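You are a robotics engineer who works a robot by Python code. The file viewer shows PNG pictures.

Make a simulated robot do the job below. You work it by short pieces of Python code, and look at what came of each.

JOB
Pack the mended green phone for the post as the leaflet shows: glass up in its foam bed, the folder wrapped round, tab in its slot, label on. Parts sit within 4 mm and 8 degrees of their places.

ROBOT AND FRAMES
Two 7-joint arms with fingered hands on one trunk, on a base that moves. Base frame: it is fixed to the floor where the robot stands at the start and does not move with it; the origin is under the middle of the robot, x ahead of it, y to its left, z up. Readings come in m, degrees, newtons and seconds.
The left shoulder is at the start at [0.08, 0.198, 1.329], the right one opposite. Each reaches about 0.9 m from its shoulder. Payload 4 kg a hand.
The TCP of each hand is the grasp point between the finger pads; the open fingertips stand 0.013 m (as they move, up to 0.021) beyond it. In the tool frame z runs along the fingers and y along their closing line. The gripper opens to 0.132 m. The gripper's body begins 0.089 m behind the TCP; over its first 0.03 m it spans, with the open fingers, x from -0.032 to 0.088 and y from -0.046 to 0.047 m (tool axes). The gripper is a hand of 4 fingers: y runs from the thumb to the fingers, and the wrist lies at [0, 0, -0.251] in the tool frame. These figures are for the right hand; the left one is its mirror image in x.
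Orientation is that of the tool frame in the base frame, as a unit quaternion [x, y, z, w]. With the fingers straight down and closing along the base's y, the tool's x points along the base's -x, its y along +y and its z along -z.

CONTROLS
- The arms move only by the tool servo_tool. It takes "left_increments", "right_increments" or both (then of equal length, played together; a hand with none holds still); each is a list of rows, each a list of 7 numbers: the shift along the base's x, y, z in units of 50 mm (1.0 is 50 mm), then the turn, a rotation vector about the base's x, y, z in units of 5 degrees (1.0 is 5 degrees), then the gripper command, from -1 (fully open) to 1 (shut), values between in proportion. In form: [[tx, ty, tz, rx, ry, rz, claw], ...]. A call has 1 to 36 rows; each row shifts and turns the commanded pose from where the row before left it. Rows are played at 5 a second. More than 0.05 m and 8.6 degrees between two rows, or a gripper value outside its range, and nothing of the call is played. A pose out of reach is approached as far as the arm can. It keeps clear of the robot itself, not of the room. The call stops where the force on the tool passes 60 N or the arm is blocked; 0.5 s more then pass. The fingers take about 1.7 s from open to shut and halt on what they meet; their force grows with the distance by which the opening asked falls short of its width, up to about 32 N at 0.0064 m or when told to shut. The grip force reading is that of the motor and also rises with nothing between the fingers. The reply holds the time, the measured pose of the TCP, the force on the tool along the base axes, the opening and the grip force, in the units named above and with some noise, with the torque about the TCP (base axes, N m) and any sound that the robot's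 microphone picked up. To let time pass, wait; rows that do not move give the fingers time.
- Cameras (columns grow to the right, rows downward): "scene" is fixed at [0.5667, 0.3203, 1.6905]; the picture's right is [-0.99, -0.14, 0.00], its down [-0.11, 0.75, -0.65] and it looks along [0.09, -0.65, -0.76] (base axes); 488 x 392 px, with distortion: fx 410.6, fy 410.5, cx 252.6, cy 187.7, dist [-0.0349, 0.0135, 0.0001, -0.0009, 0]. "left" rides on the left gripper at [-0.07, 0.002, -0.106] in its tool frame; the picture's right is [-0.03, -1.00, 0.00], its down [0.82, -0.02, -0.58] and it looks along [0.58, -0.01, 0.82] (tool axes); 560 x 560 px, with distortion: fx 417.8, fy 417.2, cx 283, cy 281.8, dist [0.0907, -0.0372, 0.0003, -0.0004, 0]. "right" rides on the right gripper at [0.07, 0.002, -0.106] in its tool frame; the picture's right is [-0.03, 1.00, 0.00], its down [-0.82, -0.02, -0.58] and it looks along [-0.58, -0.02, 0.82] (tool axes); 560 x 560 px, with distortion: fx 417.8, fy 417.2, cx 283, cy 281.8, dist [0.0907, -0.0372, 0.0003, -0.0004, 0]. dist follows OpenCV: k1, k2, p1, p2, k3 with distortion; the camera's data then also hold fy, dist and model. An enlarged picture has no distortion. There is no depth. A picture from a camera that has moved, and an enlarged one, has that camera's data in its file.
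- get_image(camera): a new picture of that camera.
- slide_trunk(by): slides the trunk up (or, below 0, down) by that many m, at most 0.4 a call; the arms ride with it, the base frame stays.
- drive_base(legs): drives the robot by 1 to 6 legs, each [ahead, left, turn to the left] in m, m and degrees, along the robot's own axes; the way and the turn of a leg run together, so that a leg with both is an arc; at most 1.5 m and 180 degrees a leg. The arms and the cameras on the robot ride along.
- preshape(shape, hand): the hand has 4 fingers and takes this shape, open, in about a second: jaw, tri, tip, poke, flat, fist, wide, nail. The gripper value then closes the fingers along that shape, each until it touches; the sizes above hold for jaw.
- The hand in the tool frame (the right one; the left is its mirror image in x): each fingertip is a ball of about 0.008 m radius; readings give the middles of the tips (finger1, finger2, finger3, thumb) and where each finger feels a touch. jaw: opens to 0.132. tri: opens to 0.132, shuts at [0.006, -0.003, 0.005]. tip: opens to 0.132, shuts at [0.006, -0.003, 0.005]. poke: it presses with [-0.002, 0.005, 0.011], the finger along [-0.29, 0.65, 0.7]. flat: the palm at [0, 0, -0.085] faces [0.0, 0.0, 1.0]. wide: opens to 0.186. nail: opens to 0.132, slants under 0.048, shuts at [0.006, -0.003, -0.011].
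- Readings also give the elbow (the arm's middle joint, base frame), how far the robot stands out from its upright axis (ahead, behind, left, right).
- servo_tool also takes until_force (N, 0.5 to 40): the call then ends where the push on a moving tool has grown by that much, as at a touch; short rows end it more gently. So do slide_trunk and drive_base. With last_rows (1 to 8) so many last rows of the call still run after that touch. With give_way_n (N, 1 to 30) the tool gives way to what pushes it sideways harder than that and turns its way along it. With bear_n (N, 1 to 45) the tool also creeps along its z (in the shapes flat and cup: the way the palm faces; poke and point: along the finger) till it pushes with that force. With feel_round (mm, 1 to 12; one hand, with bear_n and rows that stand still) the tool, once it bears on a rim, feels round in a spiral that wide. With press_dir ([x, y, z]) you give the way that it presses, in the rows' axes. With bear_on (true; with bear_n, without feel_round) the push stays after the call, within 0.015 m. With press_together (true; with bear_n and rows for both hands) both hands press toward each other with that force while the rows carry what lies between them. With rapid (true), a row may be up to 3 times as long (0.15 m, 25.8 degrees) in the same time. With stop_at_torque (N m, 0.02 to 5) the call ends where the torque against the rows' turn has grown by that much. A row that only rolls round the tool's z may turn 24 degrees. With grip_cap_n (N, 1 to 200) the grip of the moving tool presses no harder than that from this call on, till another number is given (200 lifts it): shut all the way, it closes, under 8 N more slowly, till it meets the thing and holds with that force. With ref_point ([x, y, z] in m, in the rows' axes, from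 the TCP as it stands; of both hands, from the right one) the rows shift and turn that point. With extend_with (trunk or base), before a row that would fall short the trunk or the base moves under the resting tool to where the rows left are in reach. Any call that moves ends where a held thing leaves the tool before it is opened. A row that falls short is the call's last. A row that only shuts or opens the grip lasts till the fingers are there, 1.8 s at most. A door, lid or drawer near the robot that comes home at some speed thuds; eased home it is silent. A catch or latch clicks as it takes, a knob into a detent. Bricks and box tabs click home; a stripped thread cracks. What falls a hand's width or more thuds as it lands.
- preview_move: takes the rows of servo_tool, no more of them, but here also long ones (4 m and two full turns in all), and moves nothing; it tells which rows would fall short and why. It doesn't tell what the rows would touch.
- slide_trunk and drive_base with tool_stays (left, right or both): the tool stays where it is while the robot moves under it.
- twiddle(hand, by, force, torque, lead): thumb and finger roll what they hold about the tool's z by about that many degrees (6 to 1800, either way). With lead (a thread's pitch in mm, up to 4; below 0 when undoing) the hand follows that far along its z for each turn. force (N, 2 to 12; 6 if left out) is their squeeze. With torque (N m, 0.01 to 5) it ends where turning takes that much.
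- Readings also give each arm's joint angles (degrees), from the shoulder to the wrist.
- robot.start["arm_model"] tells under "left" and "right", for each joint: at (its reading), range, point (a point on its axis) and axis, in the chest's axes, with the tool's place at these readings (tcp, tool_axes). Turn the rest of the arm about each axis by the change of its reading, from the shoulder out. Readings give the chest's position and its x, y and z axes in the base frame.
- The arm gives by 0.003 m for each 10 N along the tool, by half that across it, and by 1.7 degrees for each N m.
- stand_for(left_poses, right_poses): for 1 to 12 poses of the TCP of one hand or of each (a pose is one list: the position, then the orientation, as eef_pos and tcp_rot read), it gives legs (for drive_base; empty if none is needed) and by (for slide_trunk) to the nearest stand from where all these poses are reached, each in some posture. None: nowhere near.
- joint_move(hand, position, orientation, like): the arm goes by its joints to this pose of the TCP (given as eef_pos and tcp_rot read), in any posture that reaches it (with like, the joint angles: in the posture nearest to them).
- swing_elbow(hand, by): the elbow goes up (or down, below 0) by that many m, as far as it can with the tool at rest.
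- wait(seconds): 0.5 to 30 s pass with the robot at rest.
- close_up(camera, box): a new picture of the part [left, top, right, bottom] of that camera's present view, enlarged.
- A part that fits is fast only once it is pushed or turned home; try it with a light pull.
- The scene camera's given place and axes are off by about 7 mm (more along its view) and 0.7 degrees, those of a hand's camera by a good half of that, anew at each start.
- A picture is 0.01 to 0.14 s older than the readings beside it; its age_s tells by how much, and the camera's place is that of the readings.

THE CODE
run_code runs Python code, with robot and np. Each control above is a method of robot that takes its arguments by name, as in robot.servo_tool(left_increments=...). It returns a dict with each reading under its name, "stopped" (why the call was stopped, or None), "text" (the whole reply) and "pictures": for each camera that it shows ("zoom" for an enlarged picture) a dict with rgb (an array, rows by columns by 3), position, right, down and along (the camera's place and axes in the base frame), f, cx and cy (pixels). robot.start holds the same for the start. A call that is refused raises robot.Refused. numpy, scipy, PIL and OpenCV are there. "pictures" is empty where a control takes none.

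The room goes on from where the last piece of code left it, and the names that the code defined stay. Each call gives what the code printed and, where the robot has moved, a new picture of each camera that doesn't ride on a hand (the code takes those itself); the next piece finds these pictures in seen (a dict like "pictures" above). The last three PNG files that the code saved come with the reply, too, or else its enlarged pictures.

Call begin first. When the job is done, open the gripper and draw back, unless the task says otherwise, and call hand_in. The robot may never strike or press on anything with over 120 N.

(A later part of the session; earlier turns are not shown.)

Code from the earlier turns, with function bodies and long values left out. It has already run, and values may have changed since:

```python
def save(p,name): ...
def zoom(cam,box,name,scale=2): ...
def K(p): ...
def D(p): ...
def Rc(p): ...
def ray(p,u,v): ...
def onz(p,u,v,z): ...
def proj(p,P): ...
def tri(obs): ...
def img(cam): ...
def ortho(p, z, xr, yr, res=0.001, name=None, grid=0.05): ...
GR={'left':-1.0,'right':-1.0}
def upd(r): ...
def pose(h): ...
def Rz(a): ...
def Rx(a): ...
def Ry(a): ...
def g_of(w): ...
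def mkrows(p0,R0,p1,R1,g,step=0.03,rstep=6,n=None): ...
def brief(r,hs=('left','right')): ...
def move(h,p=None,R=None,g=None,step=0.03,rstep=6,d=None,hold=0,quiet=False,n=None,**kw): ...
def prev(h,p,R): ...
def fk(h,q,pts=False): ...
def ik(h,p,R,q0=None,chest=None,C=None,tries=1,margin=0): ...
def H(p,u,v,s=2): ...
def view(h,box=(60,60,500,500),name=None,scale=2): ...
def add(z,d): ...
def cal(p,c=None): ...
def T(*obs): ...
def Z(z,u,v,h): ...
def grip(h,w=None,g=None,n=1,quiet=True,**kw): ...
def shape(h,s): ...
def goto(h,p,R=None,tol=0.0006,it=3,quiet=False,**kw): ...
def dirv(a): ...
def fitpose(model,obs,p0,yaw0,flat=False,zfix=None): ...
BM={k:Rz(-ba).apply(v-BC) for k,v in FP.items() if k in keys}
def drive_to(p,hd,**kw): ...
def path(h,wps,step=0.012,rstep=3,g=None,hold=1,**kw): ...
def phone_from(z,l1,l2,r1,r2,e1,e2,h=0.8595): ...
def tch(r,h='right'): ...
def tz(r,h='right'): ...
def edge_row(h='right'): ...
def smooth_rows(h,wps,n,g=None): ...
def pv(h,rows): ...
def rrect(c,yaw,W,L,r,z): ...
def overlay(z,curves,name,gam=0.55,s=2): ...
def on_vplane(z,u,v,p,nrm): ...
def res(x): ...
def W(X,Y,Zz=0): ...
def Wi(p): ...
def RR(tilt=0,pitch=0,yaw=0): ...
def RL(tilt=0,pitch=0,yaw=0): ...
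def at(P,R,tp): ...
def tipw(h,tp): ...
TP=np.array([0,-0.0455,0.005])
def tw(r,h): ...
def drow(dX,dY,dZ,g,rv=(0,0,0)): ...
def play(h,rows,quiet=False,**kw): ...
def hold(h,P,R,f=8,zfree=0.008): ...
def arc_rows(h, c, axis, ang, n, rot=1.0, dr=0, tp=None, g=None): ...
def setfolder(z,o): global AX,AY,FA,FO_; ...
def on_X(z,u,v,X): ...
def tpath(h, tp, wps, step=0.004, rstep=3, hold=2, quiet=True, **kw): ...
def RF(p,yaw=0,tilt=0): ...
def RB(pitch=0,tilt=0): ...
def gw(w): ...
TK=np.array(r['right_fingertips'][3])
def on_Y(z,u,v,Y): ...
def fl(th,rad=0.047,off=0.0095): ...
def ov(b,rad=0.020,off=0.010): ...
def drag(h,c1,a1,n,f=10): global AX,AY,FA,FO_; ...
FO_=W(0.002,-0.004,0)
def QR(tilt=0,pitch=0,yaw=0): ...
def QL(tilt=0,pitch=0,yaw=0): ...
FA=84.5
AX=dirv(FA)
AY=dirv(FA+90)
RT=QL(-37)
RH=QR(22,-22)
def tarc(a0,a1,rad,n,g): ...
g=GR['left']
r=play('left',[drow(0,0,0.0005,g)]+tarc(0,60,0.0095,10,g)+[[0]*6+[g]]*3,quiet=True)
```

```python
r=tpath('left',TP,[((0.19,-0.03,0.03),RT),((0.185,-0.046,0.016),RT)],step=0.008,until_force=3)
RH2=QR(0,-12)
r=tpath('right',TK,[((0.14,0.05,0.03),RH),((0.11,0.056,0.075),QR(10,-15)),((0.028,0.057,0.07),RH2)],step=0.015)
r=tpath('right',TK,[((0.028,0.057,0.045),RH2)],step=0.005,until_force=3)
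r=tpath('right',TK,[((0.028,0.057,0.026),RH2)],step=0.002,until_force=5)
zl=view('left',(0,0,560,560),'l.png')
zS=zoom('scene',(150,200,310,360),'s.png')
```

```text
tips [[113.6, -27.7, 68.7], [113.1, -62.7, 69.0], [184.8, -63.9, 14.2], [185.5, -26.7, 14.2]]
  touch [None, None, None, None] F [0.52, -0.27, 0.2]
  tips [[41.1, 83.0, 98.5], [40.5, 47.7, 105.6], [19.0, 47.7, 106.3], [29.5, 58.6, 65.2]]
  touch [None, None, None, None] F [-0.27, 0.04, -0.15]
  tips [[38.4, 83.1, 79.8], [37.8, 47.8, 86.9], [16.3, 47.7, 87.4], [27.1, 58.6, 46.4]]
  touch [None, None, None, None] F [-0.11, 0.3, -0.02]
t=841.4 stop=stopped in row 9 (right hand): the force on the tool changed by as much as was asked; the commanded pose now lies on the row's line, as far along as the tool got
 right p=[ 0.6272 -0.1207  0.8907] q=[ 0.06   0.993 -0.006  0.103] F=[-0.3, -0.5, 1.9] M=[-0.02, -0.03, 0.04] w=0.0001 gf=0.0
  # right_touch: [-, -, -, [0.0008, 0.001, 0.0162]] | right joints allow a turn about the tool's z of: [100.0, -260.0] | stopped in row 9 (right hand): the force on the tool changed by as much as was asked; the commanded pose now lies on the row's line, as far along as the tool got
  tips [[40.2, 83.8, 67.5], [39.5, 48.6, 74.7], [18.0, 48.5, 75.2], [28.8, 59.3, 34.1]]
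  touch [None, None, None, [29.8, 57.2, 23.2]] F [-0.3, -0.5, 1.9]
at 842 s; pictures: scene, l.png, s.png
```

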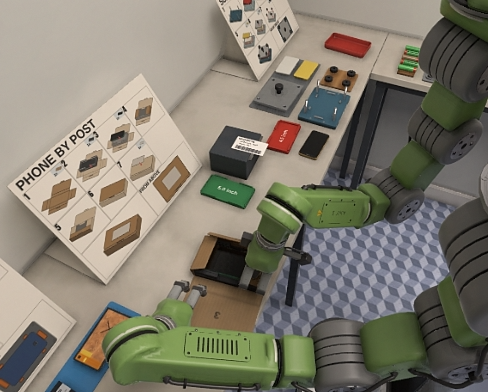

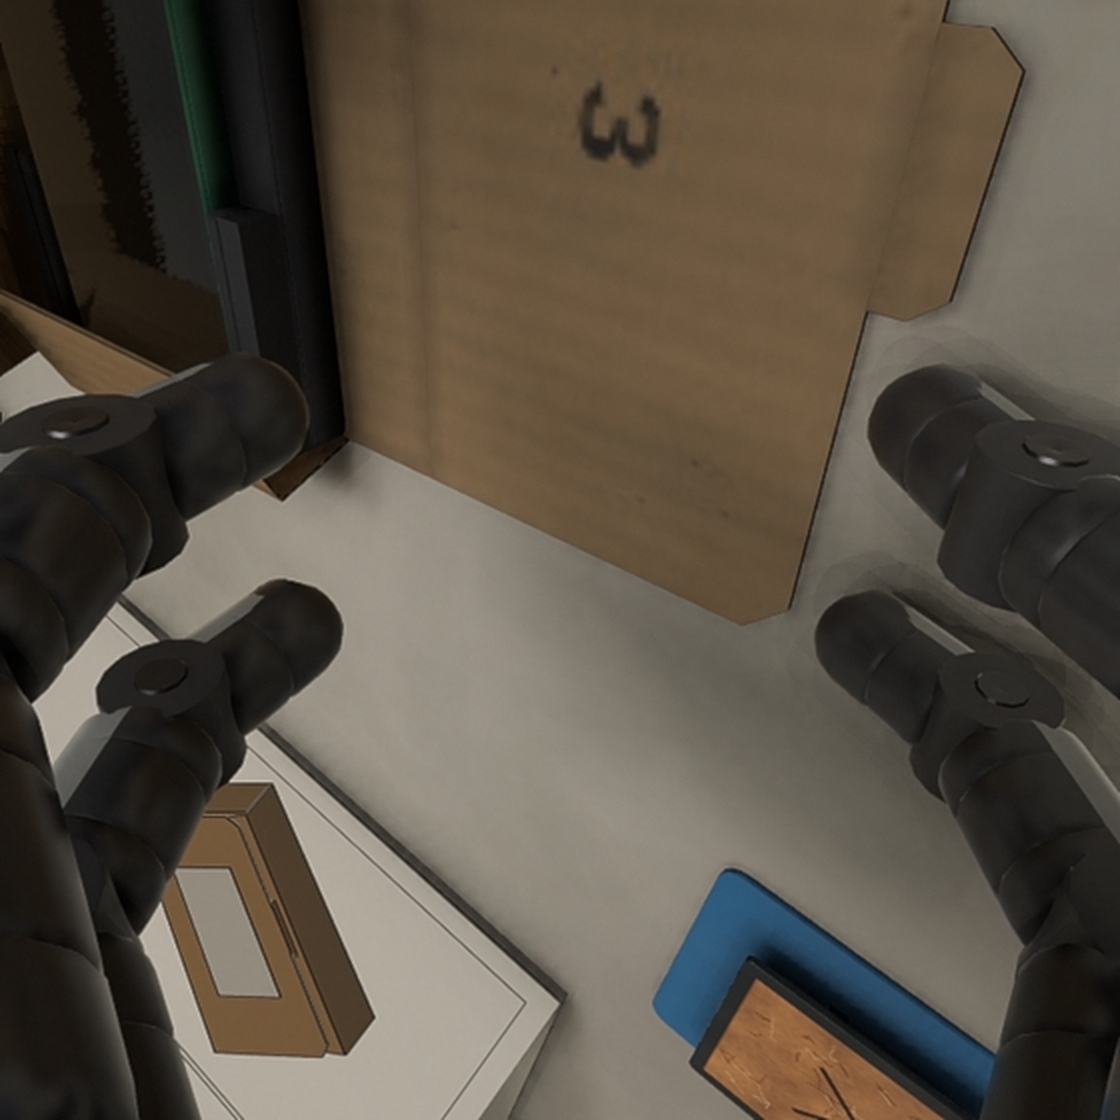

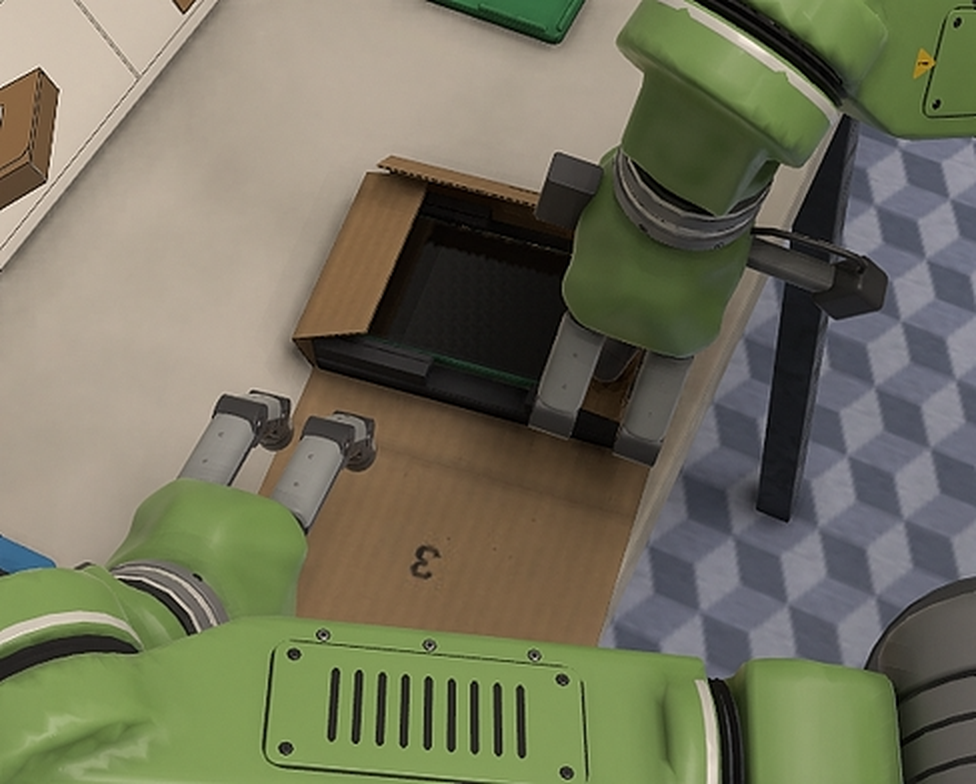

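```python
r=play('right',[[0]*6+[GR['right']]]*8,bear_n=11,bear_on=True,press_dir=[0,0,-1],quiet=True);tw(r,'right')
g=GR['left']
r=move('left',d=[0,0,-0.012],step=0.002,until_force=1.5,quiet=True);tw(r,'left')
r=play('left',[[0]*6+[g]]*3+[drow(-0.001,0,0,g)]*9+[[0]*6+[g]]*2,bear_n=2.5,press_dir=[0,0,-1],quiet=True);tw(r,'left')
for i in range(7):
    r=play('left',[drow(-0.0005,0,0,g)]*2+[[0]*6+[g]]*3,bear_n=2.5,press_dir=[0,0,-1],quiet=True);tw(r,'left')
    Fx=np.array(r['left_mean force'])@AX
    print('Fx',Fx)
    if Fx>3.6: break
tw(r,'right')
zl=view('left',(0,0,560,560),'l.png')
```

```text
tips [[40.7, 82.5, 66.0], [40.0, 47.3, 73.5], [18.5, 47.3, 74.1], [30.1, 56.8, 33.2]]
  touch [None, None, None, [30.2, 55.6, 23.5]] F [-0.69, -1.82, 10.01]
t=845.4 stop=stopped in row 6 (left hand): the force on the tool changed by as much as was asked; the commanded pose now lies on the row's line, as far along as the tool got
 left p=[ 0.7478 -0.0099  0.8909] q=[ 0.946 -0.059 -0.021  0.318] F=[-0.2, 1.0, 0.1] M=[0.03, 0.0, -0.01] w=0.0740 gf=0.1
  # right_still pressing with: 11 | right_touch: [-, -, -, [0.0008, 0.0017, 0.0147]] | left joints allow a turn about the tool's z of: [200.0, -140.0] | stopped in row 6 (left hand): the force on the tool changed by as much as was asked; the commanded pose now lies on the row's line, as far along as the tool got
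  tips [[114.3, -29.2, 62.6], [113.8, -64.2, 62.9], [185.4, -65.3, 8.1], [186.0, -29.5, 8.0]]
  touch [None, None, None, None] F [-0.2, 1.0, 0.1]
  tips [[105.0, -29.6, 61.5], [104.4, -64.6, 61.8], [176.0, -65.8, 7.0], [177.9, -28.5, 6.7]]
  touch [None, None, None, [176.1, -33.3, -2.6]] F [0.38, 0.37, 2.16]
  tips [[104.7, -29.7, 61.0], [104.2, -64.7, 61.4], [176.1, -65.6, 6.9], [175.7, -29.3, 6.4]]
  touch [None, None, None, [173.7, -27.2, -3.3]] F [0.21, 0.72, 2.72]
Fx 0.7398161672408043
  tips [[103.0, -29.9, 62.6], [102.5, -64.9, 63.0], [174.4, -65.9, 8.5], [175.7, -28.0, 8.7]]
  touch [None, None, None, [174.0, -32.3, -1.7]] F [-0.28, 0.51, 3.15]
Fx 0.47321489053757537
  tips [[101.0, -29.1, 62.2], [100.5, -64.1, 62.6], [172.4, -65.1, 8.1], [174.0, -29.1, 8.6]]
  touch [None, None, None, [172.9, -26.6, -2.2]] F [-0.29, 1.07, 2.46]
Fx 1.0280815277566213
  tips [[101.7, -29.6, 62.5], [101.2, -64.6, 62.9], [173.0, -65.7, 8.2], [174.1, -28.8, 7.8]]
  touch [None, None, None, [173.0, -30.5, -1.3]] F [-0.11, 0.28, 2.09]
Fx 0.26498722197491204
  tips [[101.6, -29.8, 62.6], [101.0, -64.8, 63.0], [173.0, -66.1, 8.6], [173.2, -29.8, 7.1]]
  touch [None, None, None, [172.3, -31.5, -1.4]] F [0.72, 0.41, 2.99]
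Fx 0.492454147815594
  tips [[99.0, -28.5, 62.0], [98.6, -63.5, 62.5], [172.1, -64.2, 6.3], [171.6, -28.4, 7.2]]
  touch [None, None, [168.5, -61.3, -1.0], [171.0, -23.0, -1.8]] F [0.64, 1.56, 2.03]
Fx 1.6248638659493906
  tips [[98.8, -28.8, 61.5], [98.4, -63.8, 61.9], [171.4, -64.4, 6.8], [171.5, -27.8, 7.8]]
  touch [None, None, [168.3, -60.8, -1.1], [169.7, -30.1, -1.3]] F [0.61, 2.51, 1.57]
Fx 2.5646103039964507
  tips [[41.8, 82.6, 67.1], [41.1, 47.4, 74.6], [19.6, 47.4, 75.2], [30.2, 56.9, 33.8]]
  touch [None, None, None, [30.0, 56.7, 24.2]] F [-1.02, -1.02, 11.64]
at 859 s; pictures: scene, l.png
```

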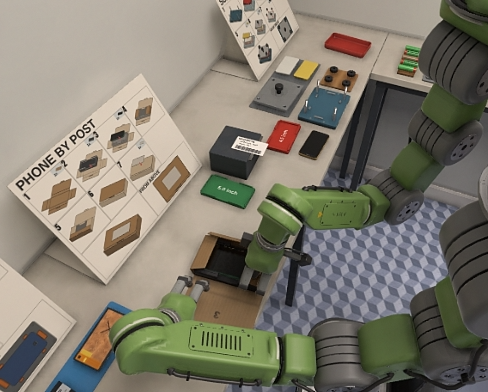

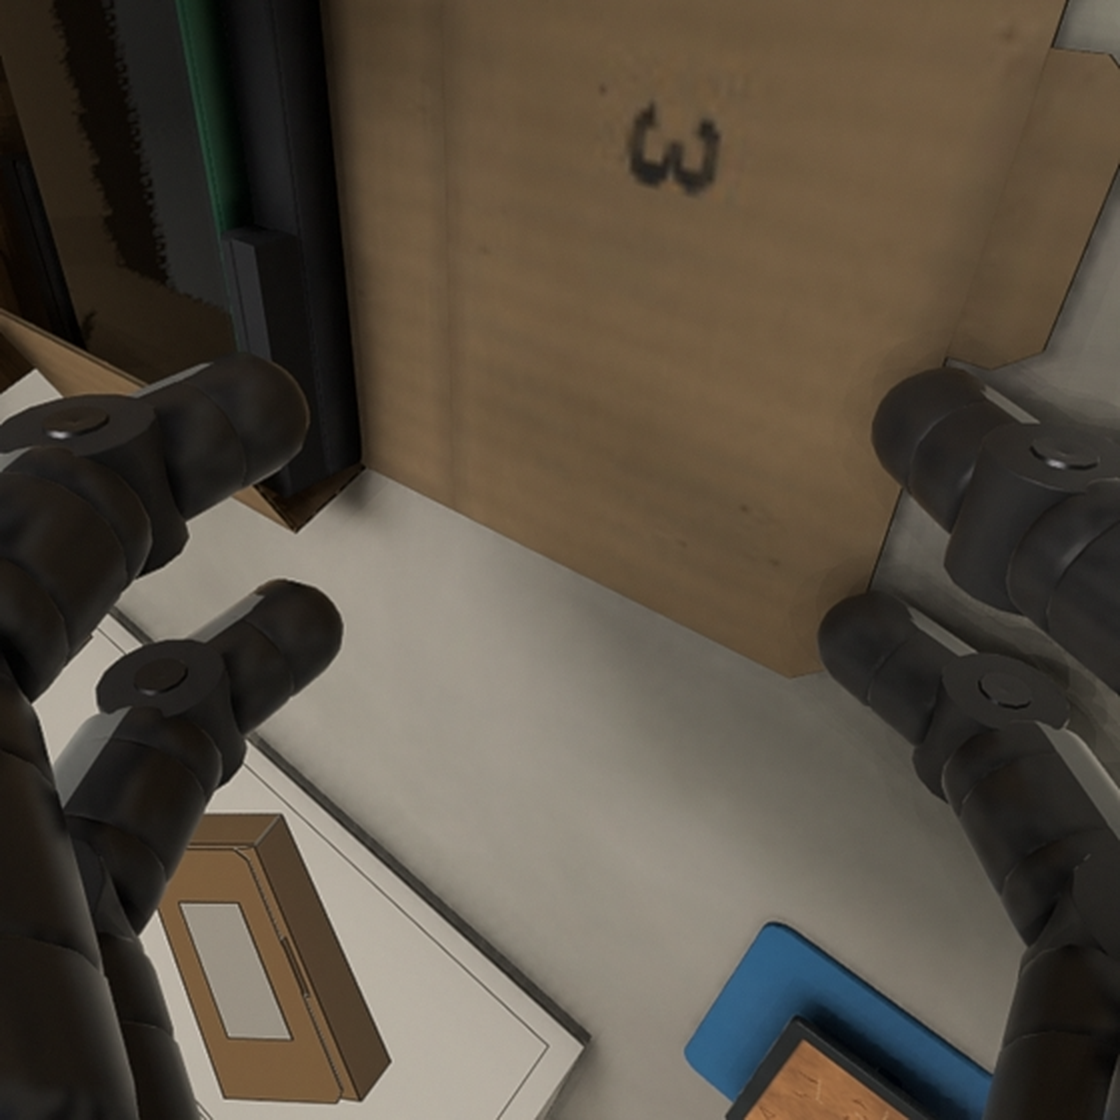

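```python
g=GR['left']
r=play('left',[drow(-0.0005,0,0,g)]*3+[[0]*6+[g]]*2,bear_n=2.5,press_dir=[0,0,-1],quiet=True);tw(r,'left')
p0,R0=pose('left');q=Wi(p0+R0.apply(TP));tpn=R0.inv().apply(W(0.168,q[1],-0.001)-p0)
rows=arc_rows('left',W(0.0484,0,-0.00075),-AY,48,24,rot=0,dr=-0.003,tp=tpn)
p=pv('left',rows)
if 'every row' in p['text']:
    r=play('left',rows+[[0]*6+[g]]*3,quiet=True);tw(r,'left');tw(r,'right')
zl=view('left',(0,0,560,560),'l.png')
zS=zoom('scene',(150,200,310,360),'s.png')
```

```text
tips [[96.5, -29.7, 61.3], [96.0, -64.7, 61.8], [168.6, -65.9, 7.1], [169.0, -30.1, 7.5]]
  touch [None, None, [165.4, -61.8, -1.0], [168.7, -27.9, -1.4]] F [0.96, 3.92, 2.83]
PREVIEW every row is in reach
left fingertips at the last pose, as now bent (base frame): [[0.717, -0.105, 1.0], [0.753, -0.109, 1.0], [0.762, -0.038, 0.944], [0.726, -0.033, 0.945]]
  tips [[55.6, -29.1, 148.8], [55.2, -64.1, 149.2], [128.5, -64.1, 93.5], [128.2, -28.9, 94.0]]
  touch [None, None, None, None] F [0.07, 0.15, 0.29]
  tips [[41.5, 82.6, 67.0], [40.8, 47.4, 74.5], [19.3, 47.3, 75.1], [29.6, 57.7, 34.8]]
  touch [None, None, None, [30.9, 56.6, 24.5]] F [-0.68, -0.99, 10.62]
at 866 s; pictures: scene, l.png, s.png
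```

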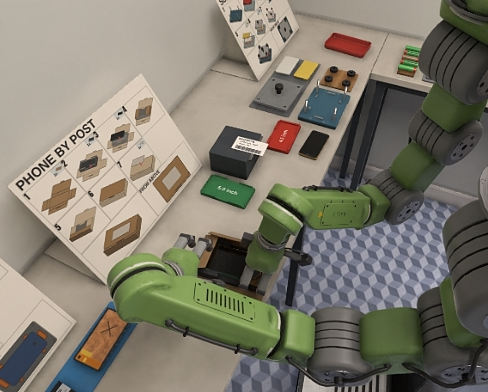

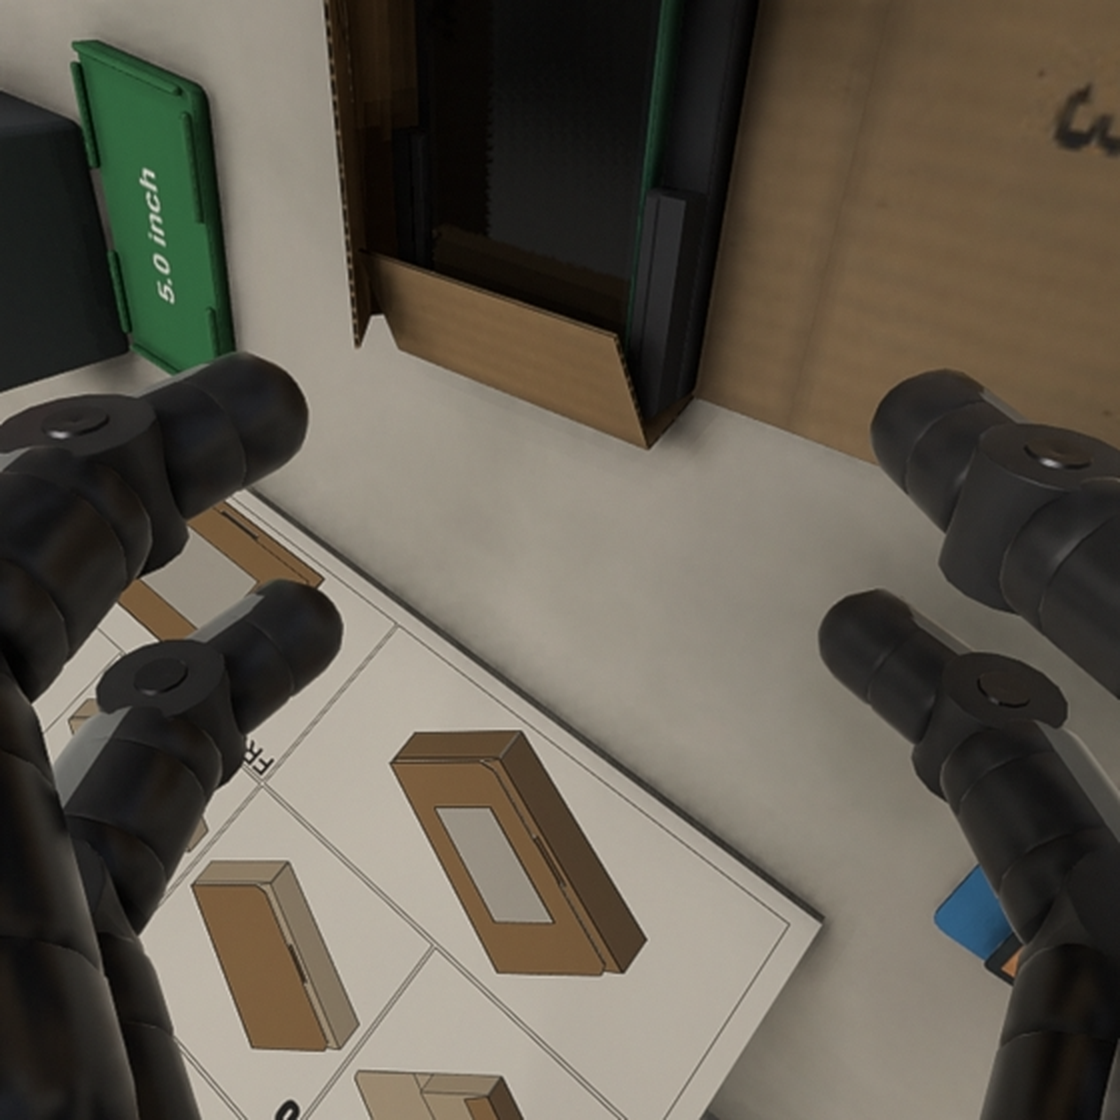

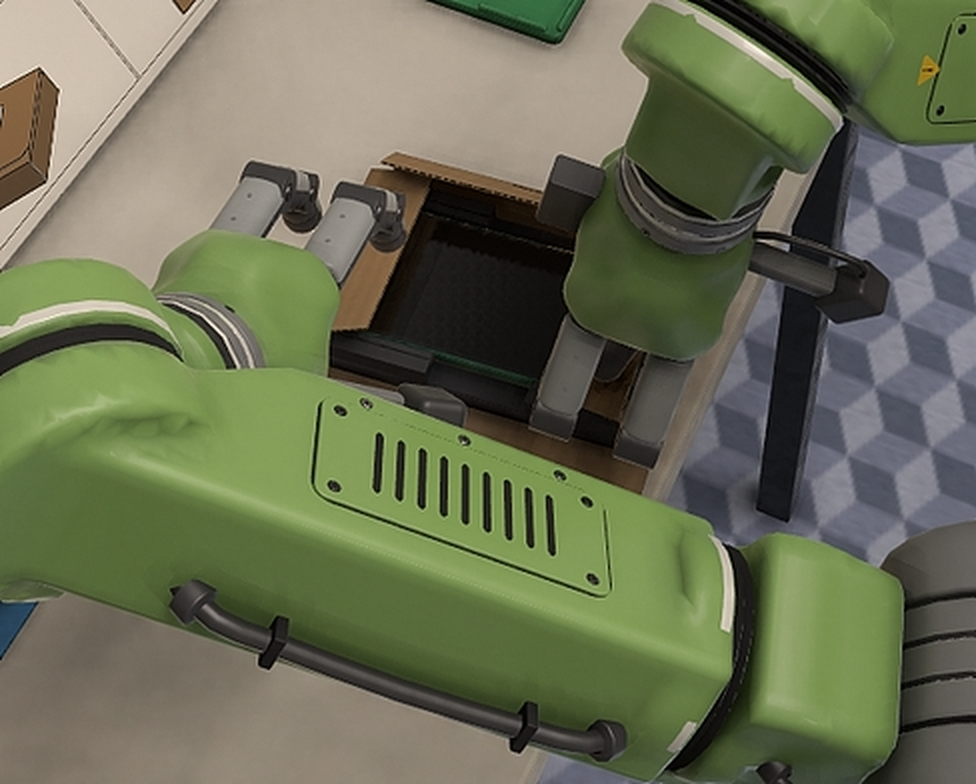

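```python
r=tpath('left',TP,[((0.2,0.0,0.09),QL(-30))],step=0.015)
zl=view('left',(0,0,560,560),'l.png')
cur=[np.array([W(*p) for p in [(0.0484,0.083,0),(0.1615,0.0825,0),(0.1696,0.075,0),(0.1696,0.018,0),(0.1804,0.0139,0),(0.1804,-0.0139,0),(0.1696,-0.018,0),(0.1696,-0.075,0),(0.1615,-0.0825,0),(0.0484,-0.083,0)]]),np.array([W(0.0784,-0.083,0),W(0.0784,0.083,0)])]
overlay(zl,cur,'l.png',gam=0.8)
zr=view('right',(0,0,560,560));overlay(zr,cur,'r.png',gam=0.8)
```

```text
tips [[120.5, 17.2, 135.4], [120.1, -17.8, 135.8], [199.5, -17.5, 89.3], [199.0, 17.7, 89.7]]
  touch [None, None, None, None] F [-0.14, 0.03, 0.19]
at 869 s; pictures: scene, l.png, r.png
```

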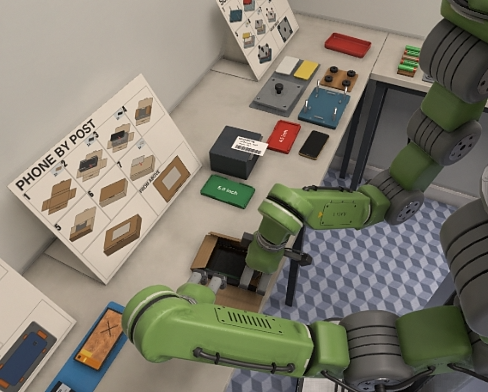

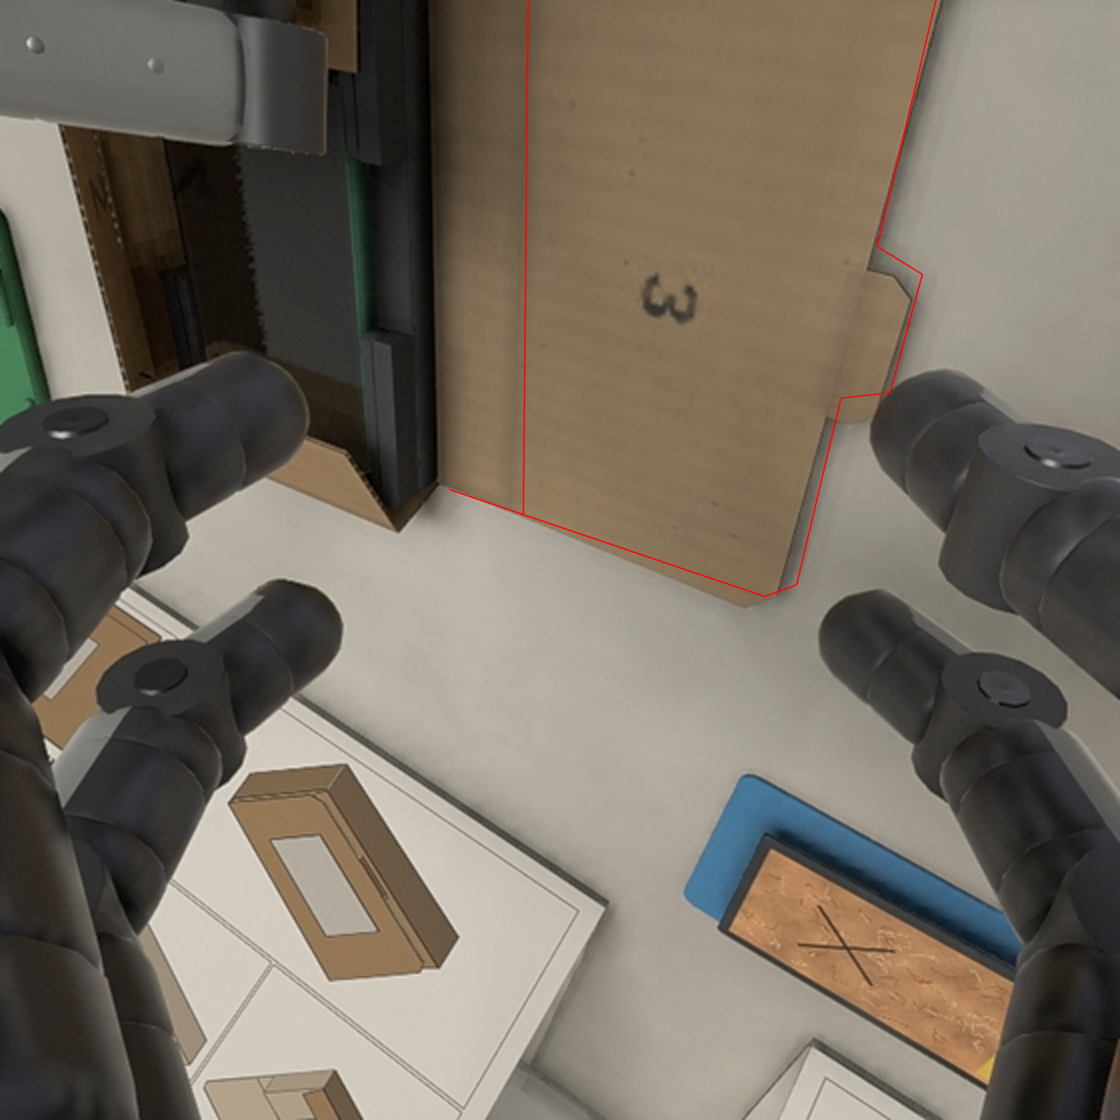

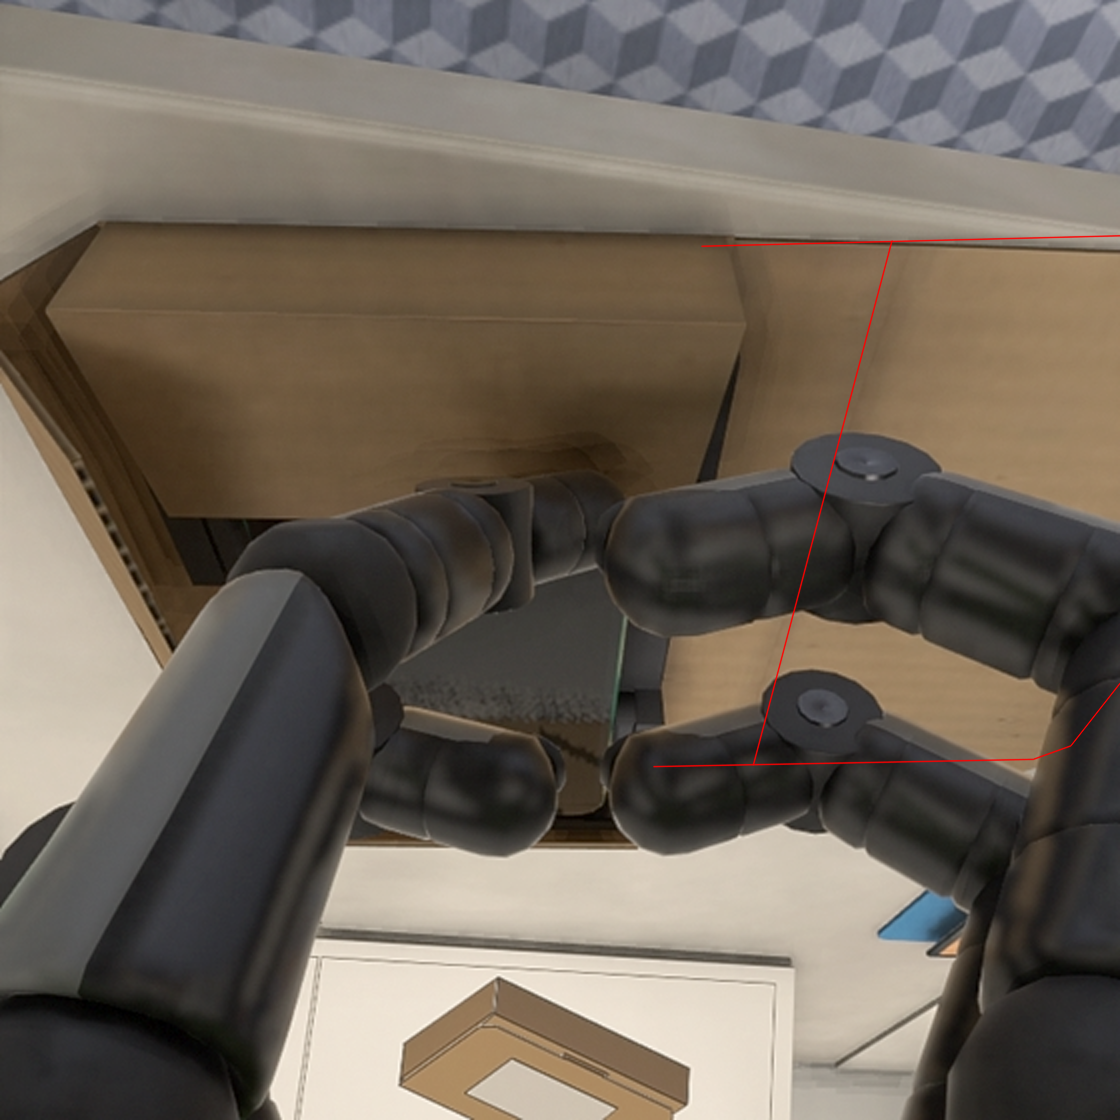

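```python
def setf(obs):
    global FO_,FA,AX,AY
    pb,Rb=fitpose(BM,obs,FO_,FA,flat=True,zfix=0.8515)
    FO_=pb.copy();FA=Rb.as_euler('zyx',degrees=True)[0];AX=dirv(FA);AY=dirv(FA+90)
setf([(zl,'lid_r1',745,606),(zl,'lid_r2',778,594),(zl,'tab_r0',827,417),(zl,'tab_l0',868,269),(zl,'base_br',438,485),(zr,'base_bl',735,237)])
RT=QL(-37,0,0)
r=tpath('left',TP,[((0.22,-0.046,0.06),RT)],step=0.015)
RH3=QR(5,-12)
r=tpath('right',TK,[((0.03,0.057,0.06),QR(0,-12)),((0.065,0.012,0.05),RH3)],step=0.01)
r=tpath('right',TK,[((0.065,0.008,0.018),RH3)],step=0.004,until_force=2)
r=tpath('right',TK,[((0.065,0.008,0.002),RH3)],step=0.002,until_force=3)
zr=view('right',(0,0,560,560),'r.png')
zS=zoom('scene',(150,200,310,360),'s.png')
```

```text
pose [ 0.6789 -0.1561  0.8515] [79.8842  0.     -0.    ] rms px 1.30
  tips [[147.4, -28.3, 113.8], [147.3, -63.3, 114.4], [220.7, -62.8, 58.8], [220.0, -27.6, 59.1]]
  touch [None, None, None, None] F [0.3, -0.01, -0.17]
  tips [[71.8, 36.9, 78.4], [70.6, 1.6, 85.5], [49.1, 1.4, 84.2], [63.6, 13.2, 43.8]]
  touch [None, None, None, None] F [0.24, 0.3, 0.19]
  tips [[73.7, 34.7, 54.9], [72.6, -0.6, 61.9], [51.1, -0.7, 60.6], [65.6, 11.0, 20.2]]
  touch [None, None, None, None] F [0.14, -0.32, -0.08]
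t=877.0 stop=stopped in row 5 (right hand): the force on the tool changed by as much as was asked; the commanded pose now lies on the row's line, as far along as the tool got
 right p=[ 0.6814 -0.0887  0.8712] q=[0.091 0.99  0.034 0.106] F=[0.0, -0.7, 0.8] M=[0.02, 0.01, 0.01] w=0.0001 gf=0.1
  # right_touch: [-, -, -, [0.0129, -0.0161, -0.0061]] | right joints allow a turn about the tool's z of: [90.0, -260.0] | stopped in row 5 (right hand): the force on the tool changed by as much as was asked; the commanded pose now lies on the row's line, as far along as the tool got
  tips [[75.5, 33.5, 48.8], [74.4, -1.8, 55.9], [52.9, -2.0, 54.6], [67.1, 8.0, 14.9]]
  touch [None, None, None, [50.4, 23.2, 21.6]] F [0.0, -0.7, 0.8]
at 878 s; pictures: scene, r.png, s.png
```

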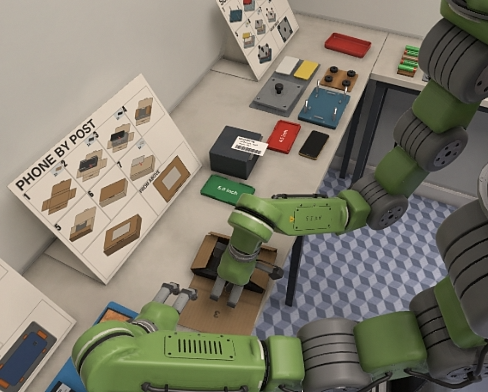

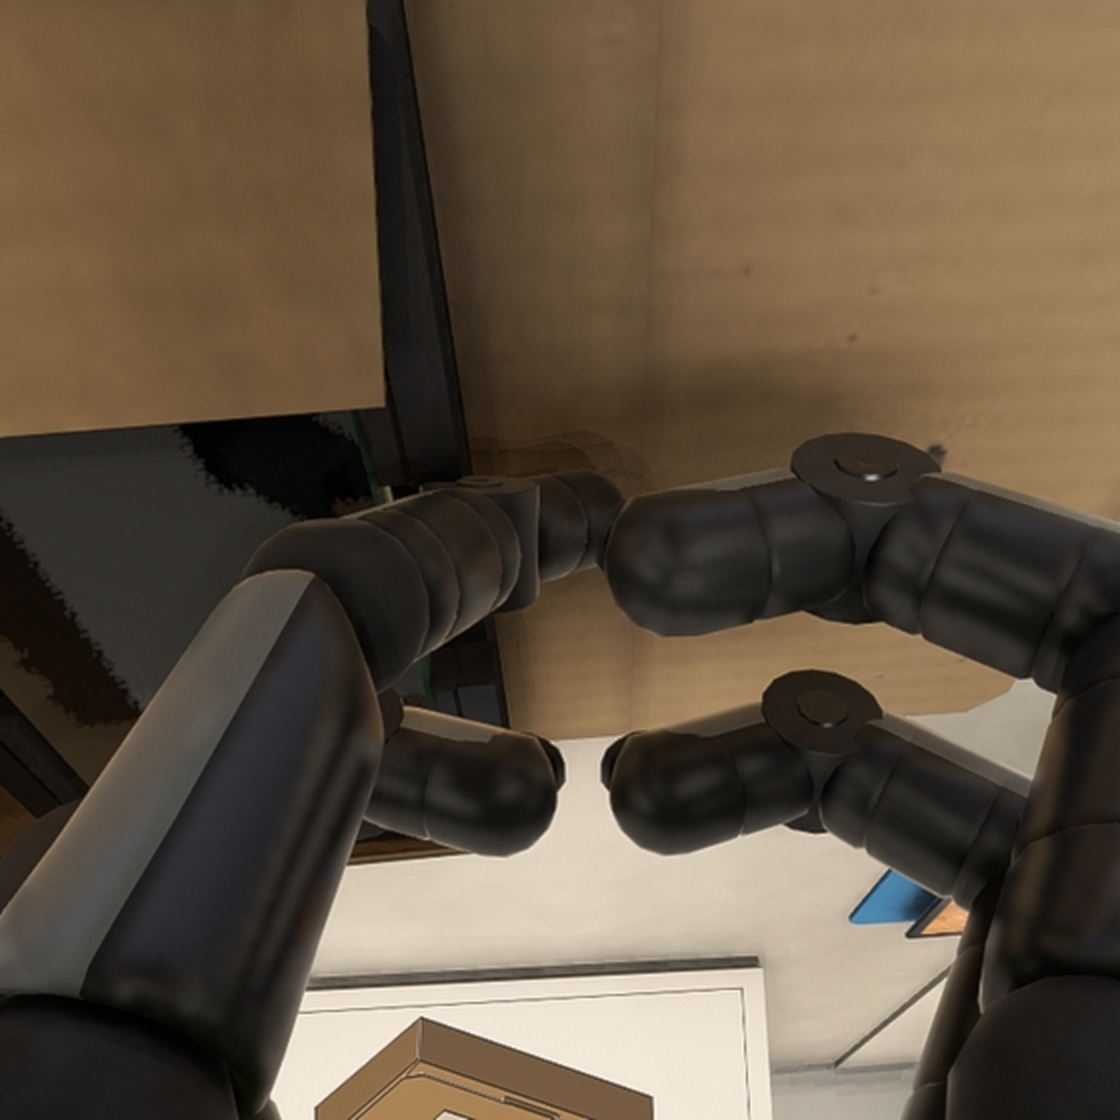

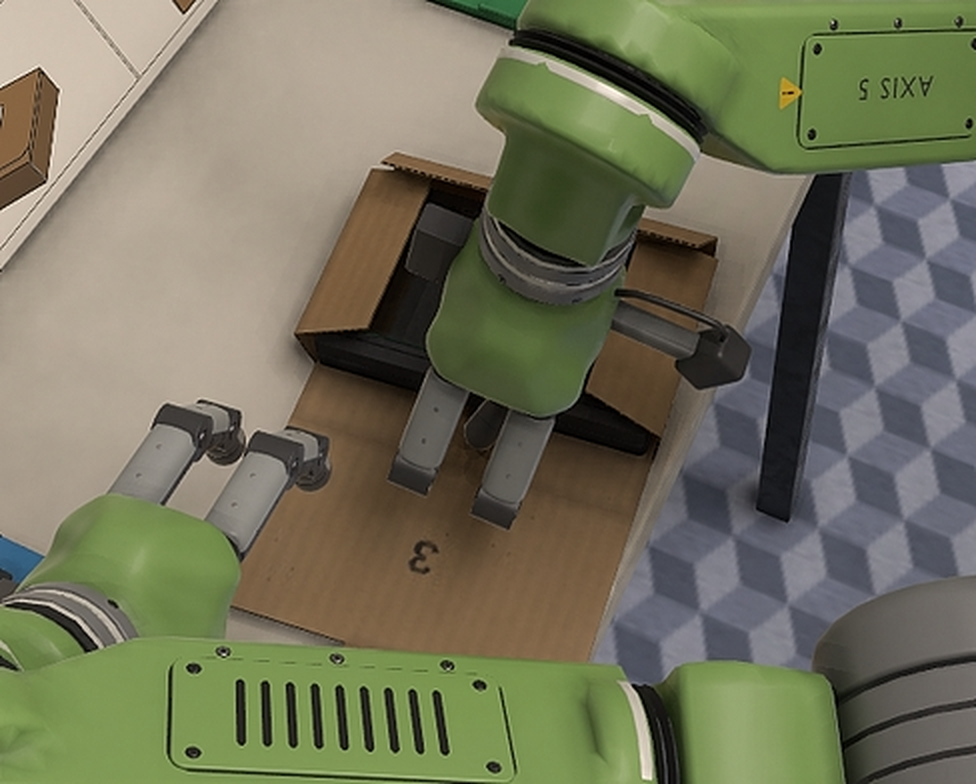

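```python
r=tpath('right',TK,[((0.070,0.008,0.022),RH3),((0.0715,-0.006,0.022),RH3)],step=0.004)
r=tpath('right',TK,[((0.0715,-0.006,0.002),RH3)],step=0.002,until_force=2.5)
print(r['stopped'])
zr=view('right',(100,100,400,400),'r.png')
```

```text
tips [[79.5, 21.4, 55.9], [78.3, -13.9, 63.2], [56.8, -14.0, 61.8], [71.6, -3.7, 21.8]]
  touch [None, None, None, None] F [0.03, 0.07, -0.02]
t=881.8 stop=stopped in row 9 (right hand): the force on the tool changed by as much as was asked; the commanded pose now lies on the row's line, as far along as the tool got
 right p=[ 0.6961 -0.0863  0.8673] q=[0.096 0.989 0.034 0.109] F=[-0.8, -0.5, 0.8] M=[-0.01, 0.01, 0.01] w=0.0001 gf=0.0
  # right_touch: [-, -, -, [0.0013, 0.0003, 0.016]] | right joints allow a turn about the tool's z of: [80.0, -260.0] | stopped in row 9 (right hand): the force on the tool changed by as much as was asked; the commanded pose now lies on the row's line, as far along as the tool got
  tips [[80.7, 19.5, 44.8], [79.1, -15.7, 52.1], [57.7, -15.7, 50.7], [72.5, -5.5, 10.7]]
  touch [None, None, None, [73.4, -6.8, -0.0]] F [-0.8, -0.5, 0.8]
stopped in row 9 (right hand): the force on the tool changed by as much as was asked; the commanded pose now lies on the row's line, as far along as the tool got
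at 882 s; pictures: scene, r.png
```

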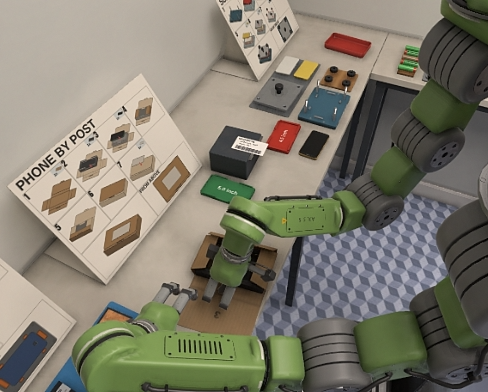

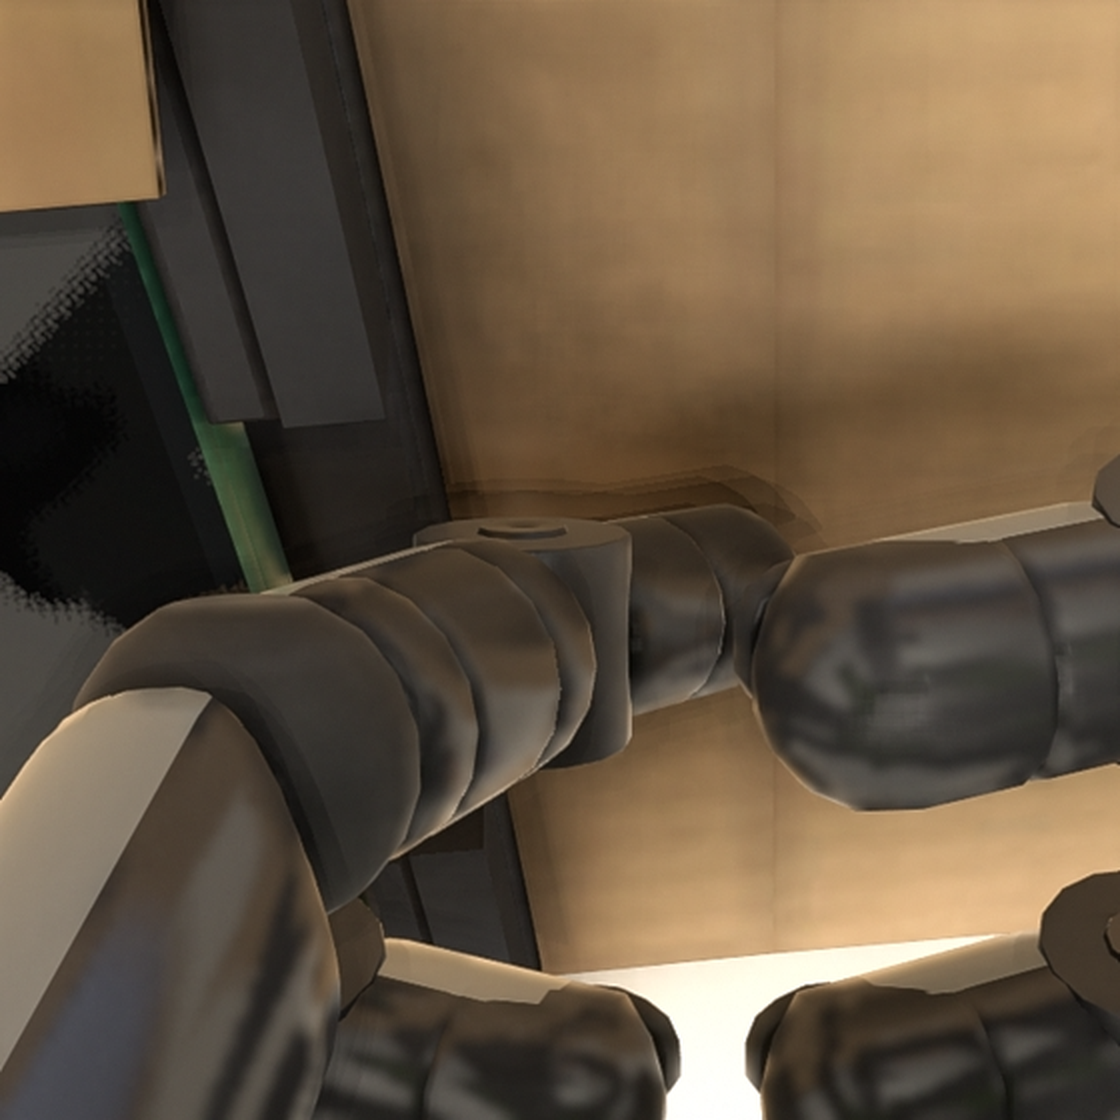

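```python
r=play('right',[[0]*6+[GR['right']]]*8,bear_n=13,bear_on=True,press_dir=[0,0,-1],quiet=True);tw(r,'right')
g=GR['left']
r=tpath('left',TP,[((0.21,-0.062,0.03),RT),((0.182,-0.062,0.015),RT)],step=0.006,until_force=2.5)
r=move('left',d=[0,0,-0.012],step=0.002,until_force=1.5,quiet=True);tw(r,'left')
r=play('left',[[0]*6+[g]]*3+[drow(-0.001,0,0,g)]*9+[[0]*6+[g]]*2,bear_n=2.5,press_dir=[0,0,-1],quiet=True);tw(r,'left')
for i in range(8):
    r=play('left',[drow(-0.0006,0,0,g)]*2+[[0]*6+[g]]*3,bear_n=2.5,press_dir=[0,0,-1],quiet=True);tw(r,'left')
    Fx=np.array(r['left_mean force'])@AX
    print('Fx',Fx)
    if Fx>4.2: break
tw(r,'right')
zl=view('left',(0,0,560,560),'l.png')
```

```text
tips [[77.7, 19.7, 43.4], [76.1, -15.5, 50.9], [54.7, -15.5, 49.4], [69.6, -6.0, 10.2]]
  touch [None, None, None, [71.4, -6.9, 0.3]] F [-1.76, -2.92, 11.58]
  tips [[108.9, -44.0, 68.2], [108.6, -79.0, 68.8], [182.0, -78.9, 13.2], [181.5, -43.7, 13.6]]
  touch [None, None, None, None] F [0.18, 0.26, 0.15]
t=889.5 stop=stopped in row 6 (left hand): the force on the tool changed by as much as was asked; the commanded pose now lies on the row's line, as far along as the tool got
 left p=[ 0.7669 -0.0193  0.8911] q=[ 0.945 -0.086 -0.027  0.316] F=[-0.8, -0.5, 0.7] M=[0.02, -0.02, -0.01] w=0.0743 gf=0.1
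  # left_touch: [-, -, -, [-0.0231, -0.0493, 0.0133]] | right_still pressing with: 13 | right_touch: [-, -, -, [0.0005, 0.0012, 0.0161]] | left joints allow a turn about the tool's z of: [200.0, -140.0] | stopped in row 6 (left hand): the force on the tool changed by as much as was asked; the commanded pose now lies on the row's line, as far along as the tool got
  tips [[111.1, -44.9, 62.5], [110.7, -79.9, 63.1], [184.1, -79.9, 7.5], [183.5, -44.4, 8.7]]
  touch [None, None, None, [181.6, -39.8, -0.7]] F [-0.8, -0.5, 0.7]
  tips [[101.2, -44.1, 61.4], [100.8, -79.1, 61.9], [174.5, -78.9, 6.6], [174.9, -42.4, 7.3]]
  touch [None, None, None, [172.9, -43.8, -1.6]] F [0.47, 0.39, 1.55]
  tips [[100.3, -44.0, 62.3], [99.9, -79.0, 62.8], [173.5, -79.0, 7.5], [172.9, -44.0, 8.5]]
  touch [None, None, None, [170.8, -42.8, -0.4]] F [0.4, 0.14, 1.51]
Fx 0.20807902070720383
  tips [[99.8, -45.1, 61.1], [99.4, -80.1, 61.6], [173.0, -79.9, 6.3], [172.2, -44.7, 6.8]]
  touch [None, None, None, [171.3, -44.5, -1.9]] F [-0.28, 0.97, 3.11]
Fx 0.9057423593252261
  tips [[99.9, -44.9, 61.3], [99.4, -79.9, 61.8], [173.1, -79.9, 6.5], [172.4, -44.7, 6.9]]
  touch [None, None, None, [171.7, -44.1, -1.9]] F [0.06, 0.95, 2.63]
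Fx 0.9457703165695914
  tips [[98.2, -44.8, 61.6], [97.8, -79.8, 62.1], [170.6, -80.9, 8.0], [172.3, -44.6, 6.9]]
  touch [None, None, [166.4, -75.9, -0.6], [170.8, -45.4, -2.6]] F [-0.54, 2.47, 2.13]
Fx 2.336758504337498
  tips [[98.0, -45.2, 61.7], [97.5, -80.2, 62.2], [170.6, -81.4, 8.5], [171.3, -45.9, 7.6]]
  touch [None, None, None, [170.6, -47.7, -1.2]] F [0.21, 4.63, 2.46]
Fx 4.594909557745865
  tips [[80.6, 18.4, 43.6], [79.1, -16.8, 51.1], [57.6, -16.7, 49.7], [72.1, -6.7, 10.3]]
  touch [None, None, None, [72.9, -8.0, 0.1]] F [-0.88, -1.43, 13.93]
at 900 s; pictures: scene, l.png
```

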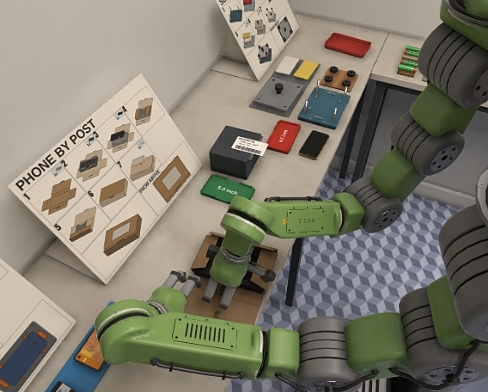

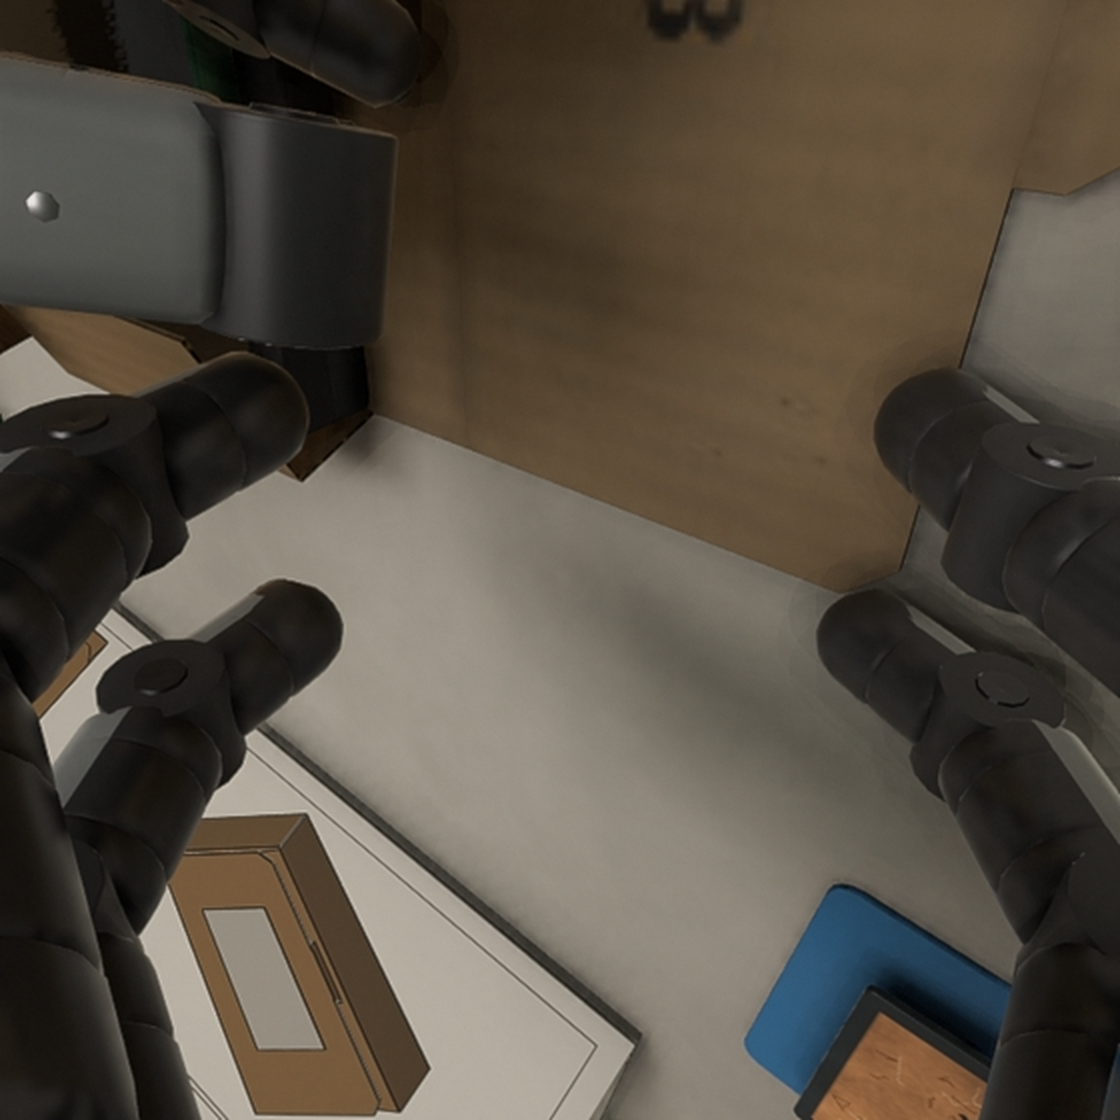

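```python
g=GR['left']
p0,R0=pose('left');q=Wi(p0+R0.apply(TP));tpn=R0.inv().apply(W(0.1675,q[1],-0.001)-p0)
rows=arc_rows('left',W(0.0784,0,-0.00075),-AY,38,16,rot=0,dr=-0.001,tp=tpn)
r=play('left',rows+[[0]*6+[g]]*3,quiet=True);tw(r,'left');tw(r,'right')
zl=view('left',(0,0,560,560),'l.png')
zr=view('right',(0,0,560,560),'r.png')
```

```text
tips [[78.4, -45.2, 118.0], [77.9, -80.2, 118.5], [151.0, -81.4, 64.8], [150.9, -44.3, 65.3]]
  touch [None, None, None, [150.6, -45.2, 55.4]] F [1.23, 6.17, 3.88]
  tips [[80.2, 17.8, 43.8], [78.7, -17.4, 51.3], [57.2, -17.3, 49.9], [71.8, -7.6, 8.9]]
  touch [None, None, None, [72.7, -8.9, -0.7]] F [-1.93, -4.68, 14.47]
at 905 s; pictures: scene, l.png, r.png
```

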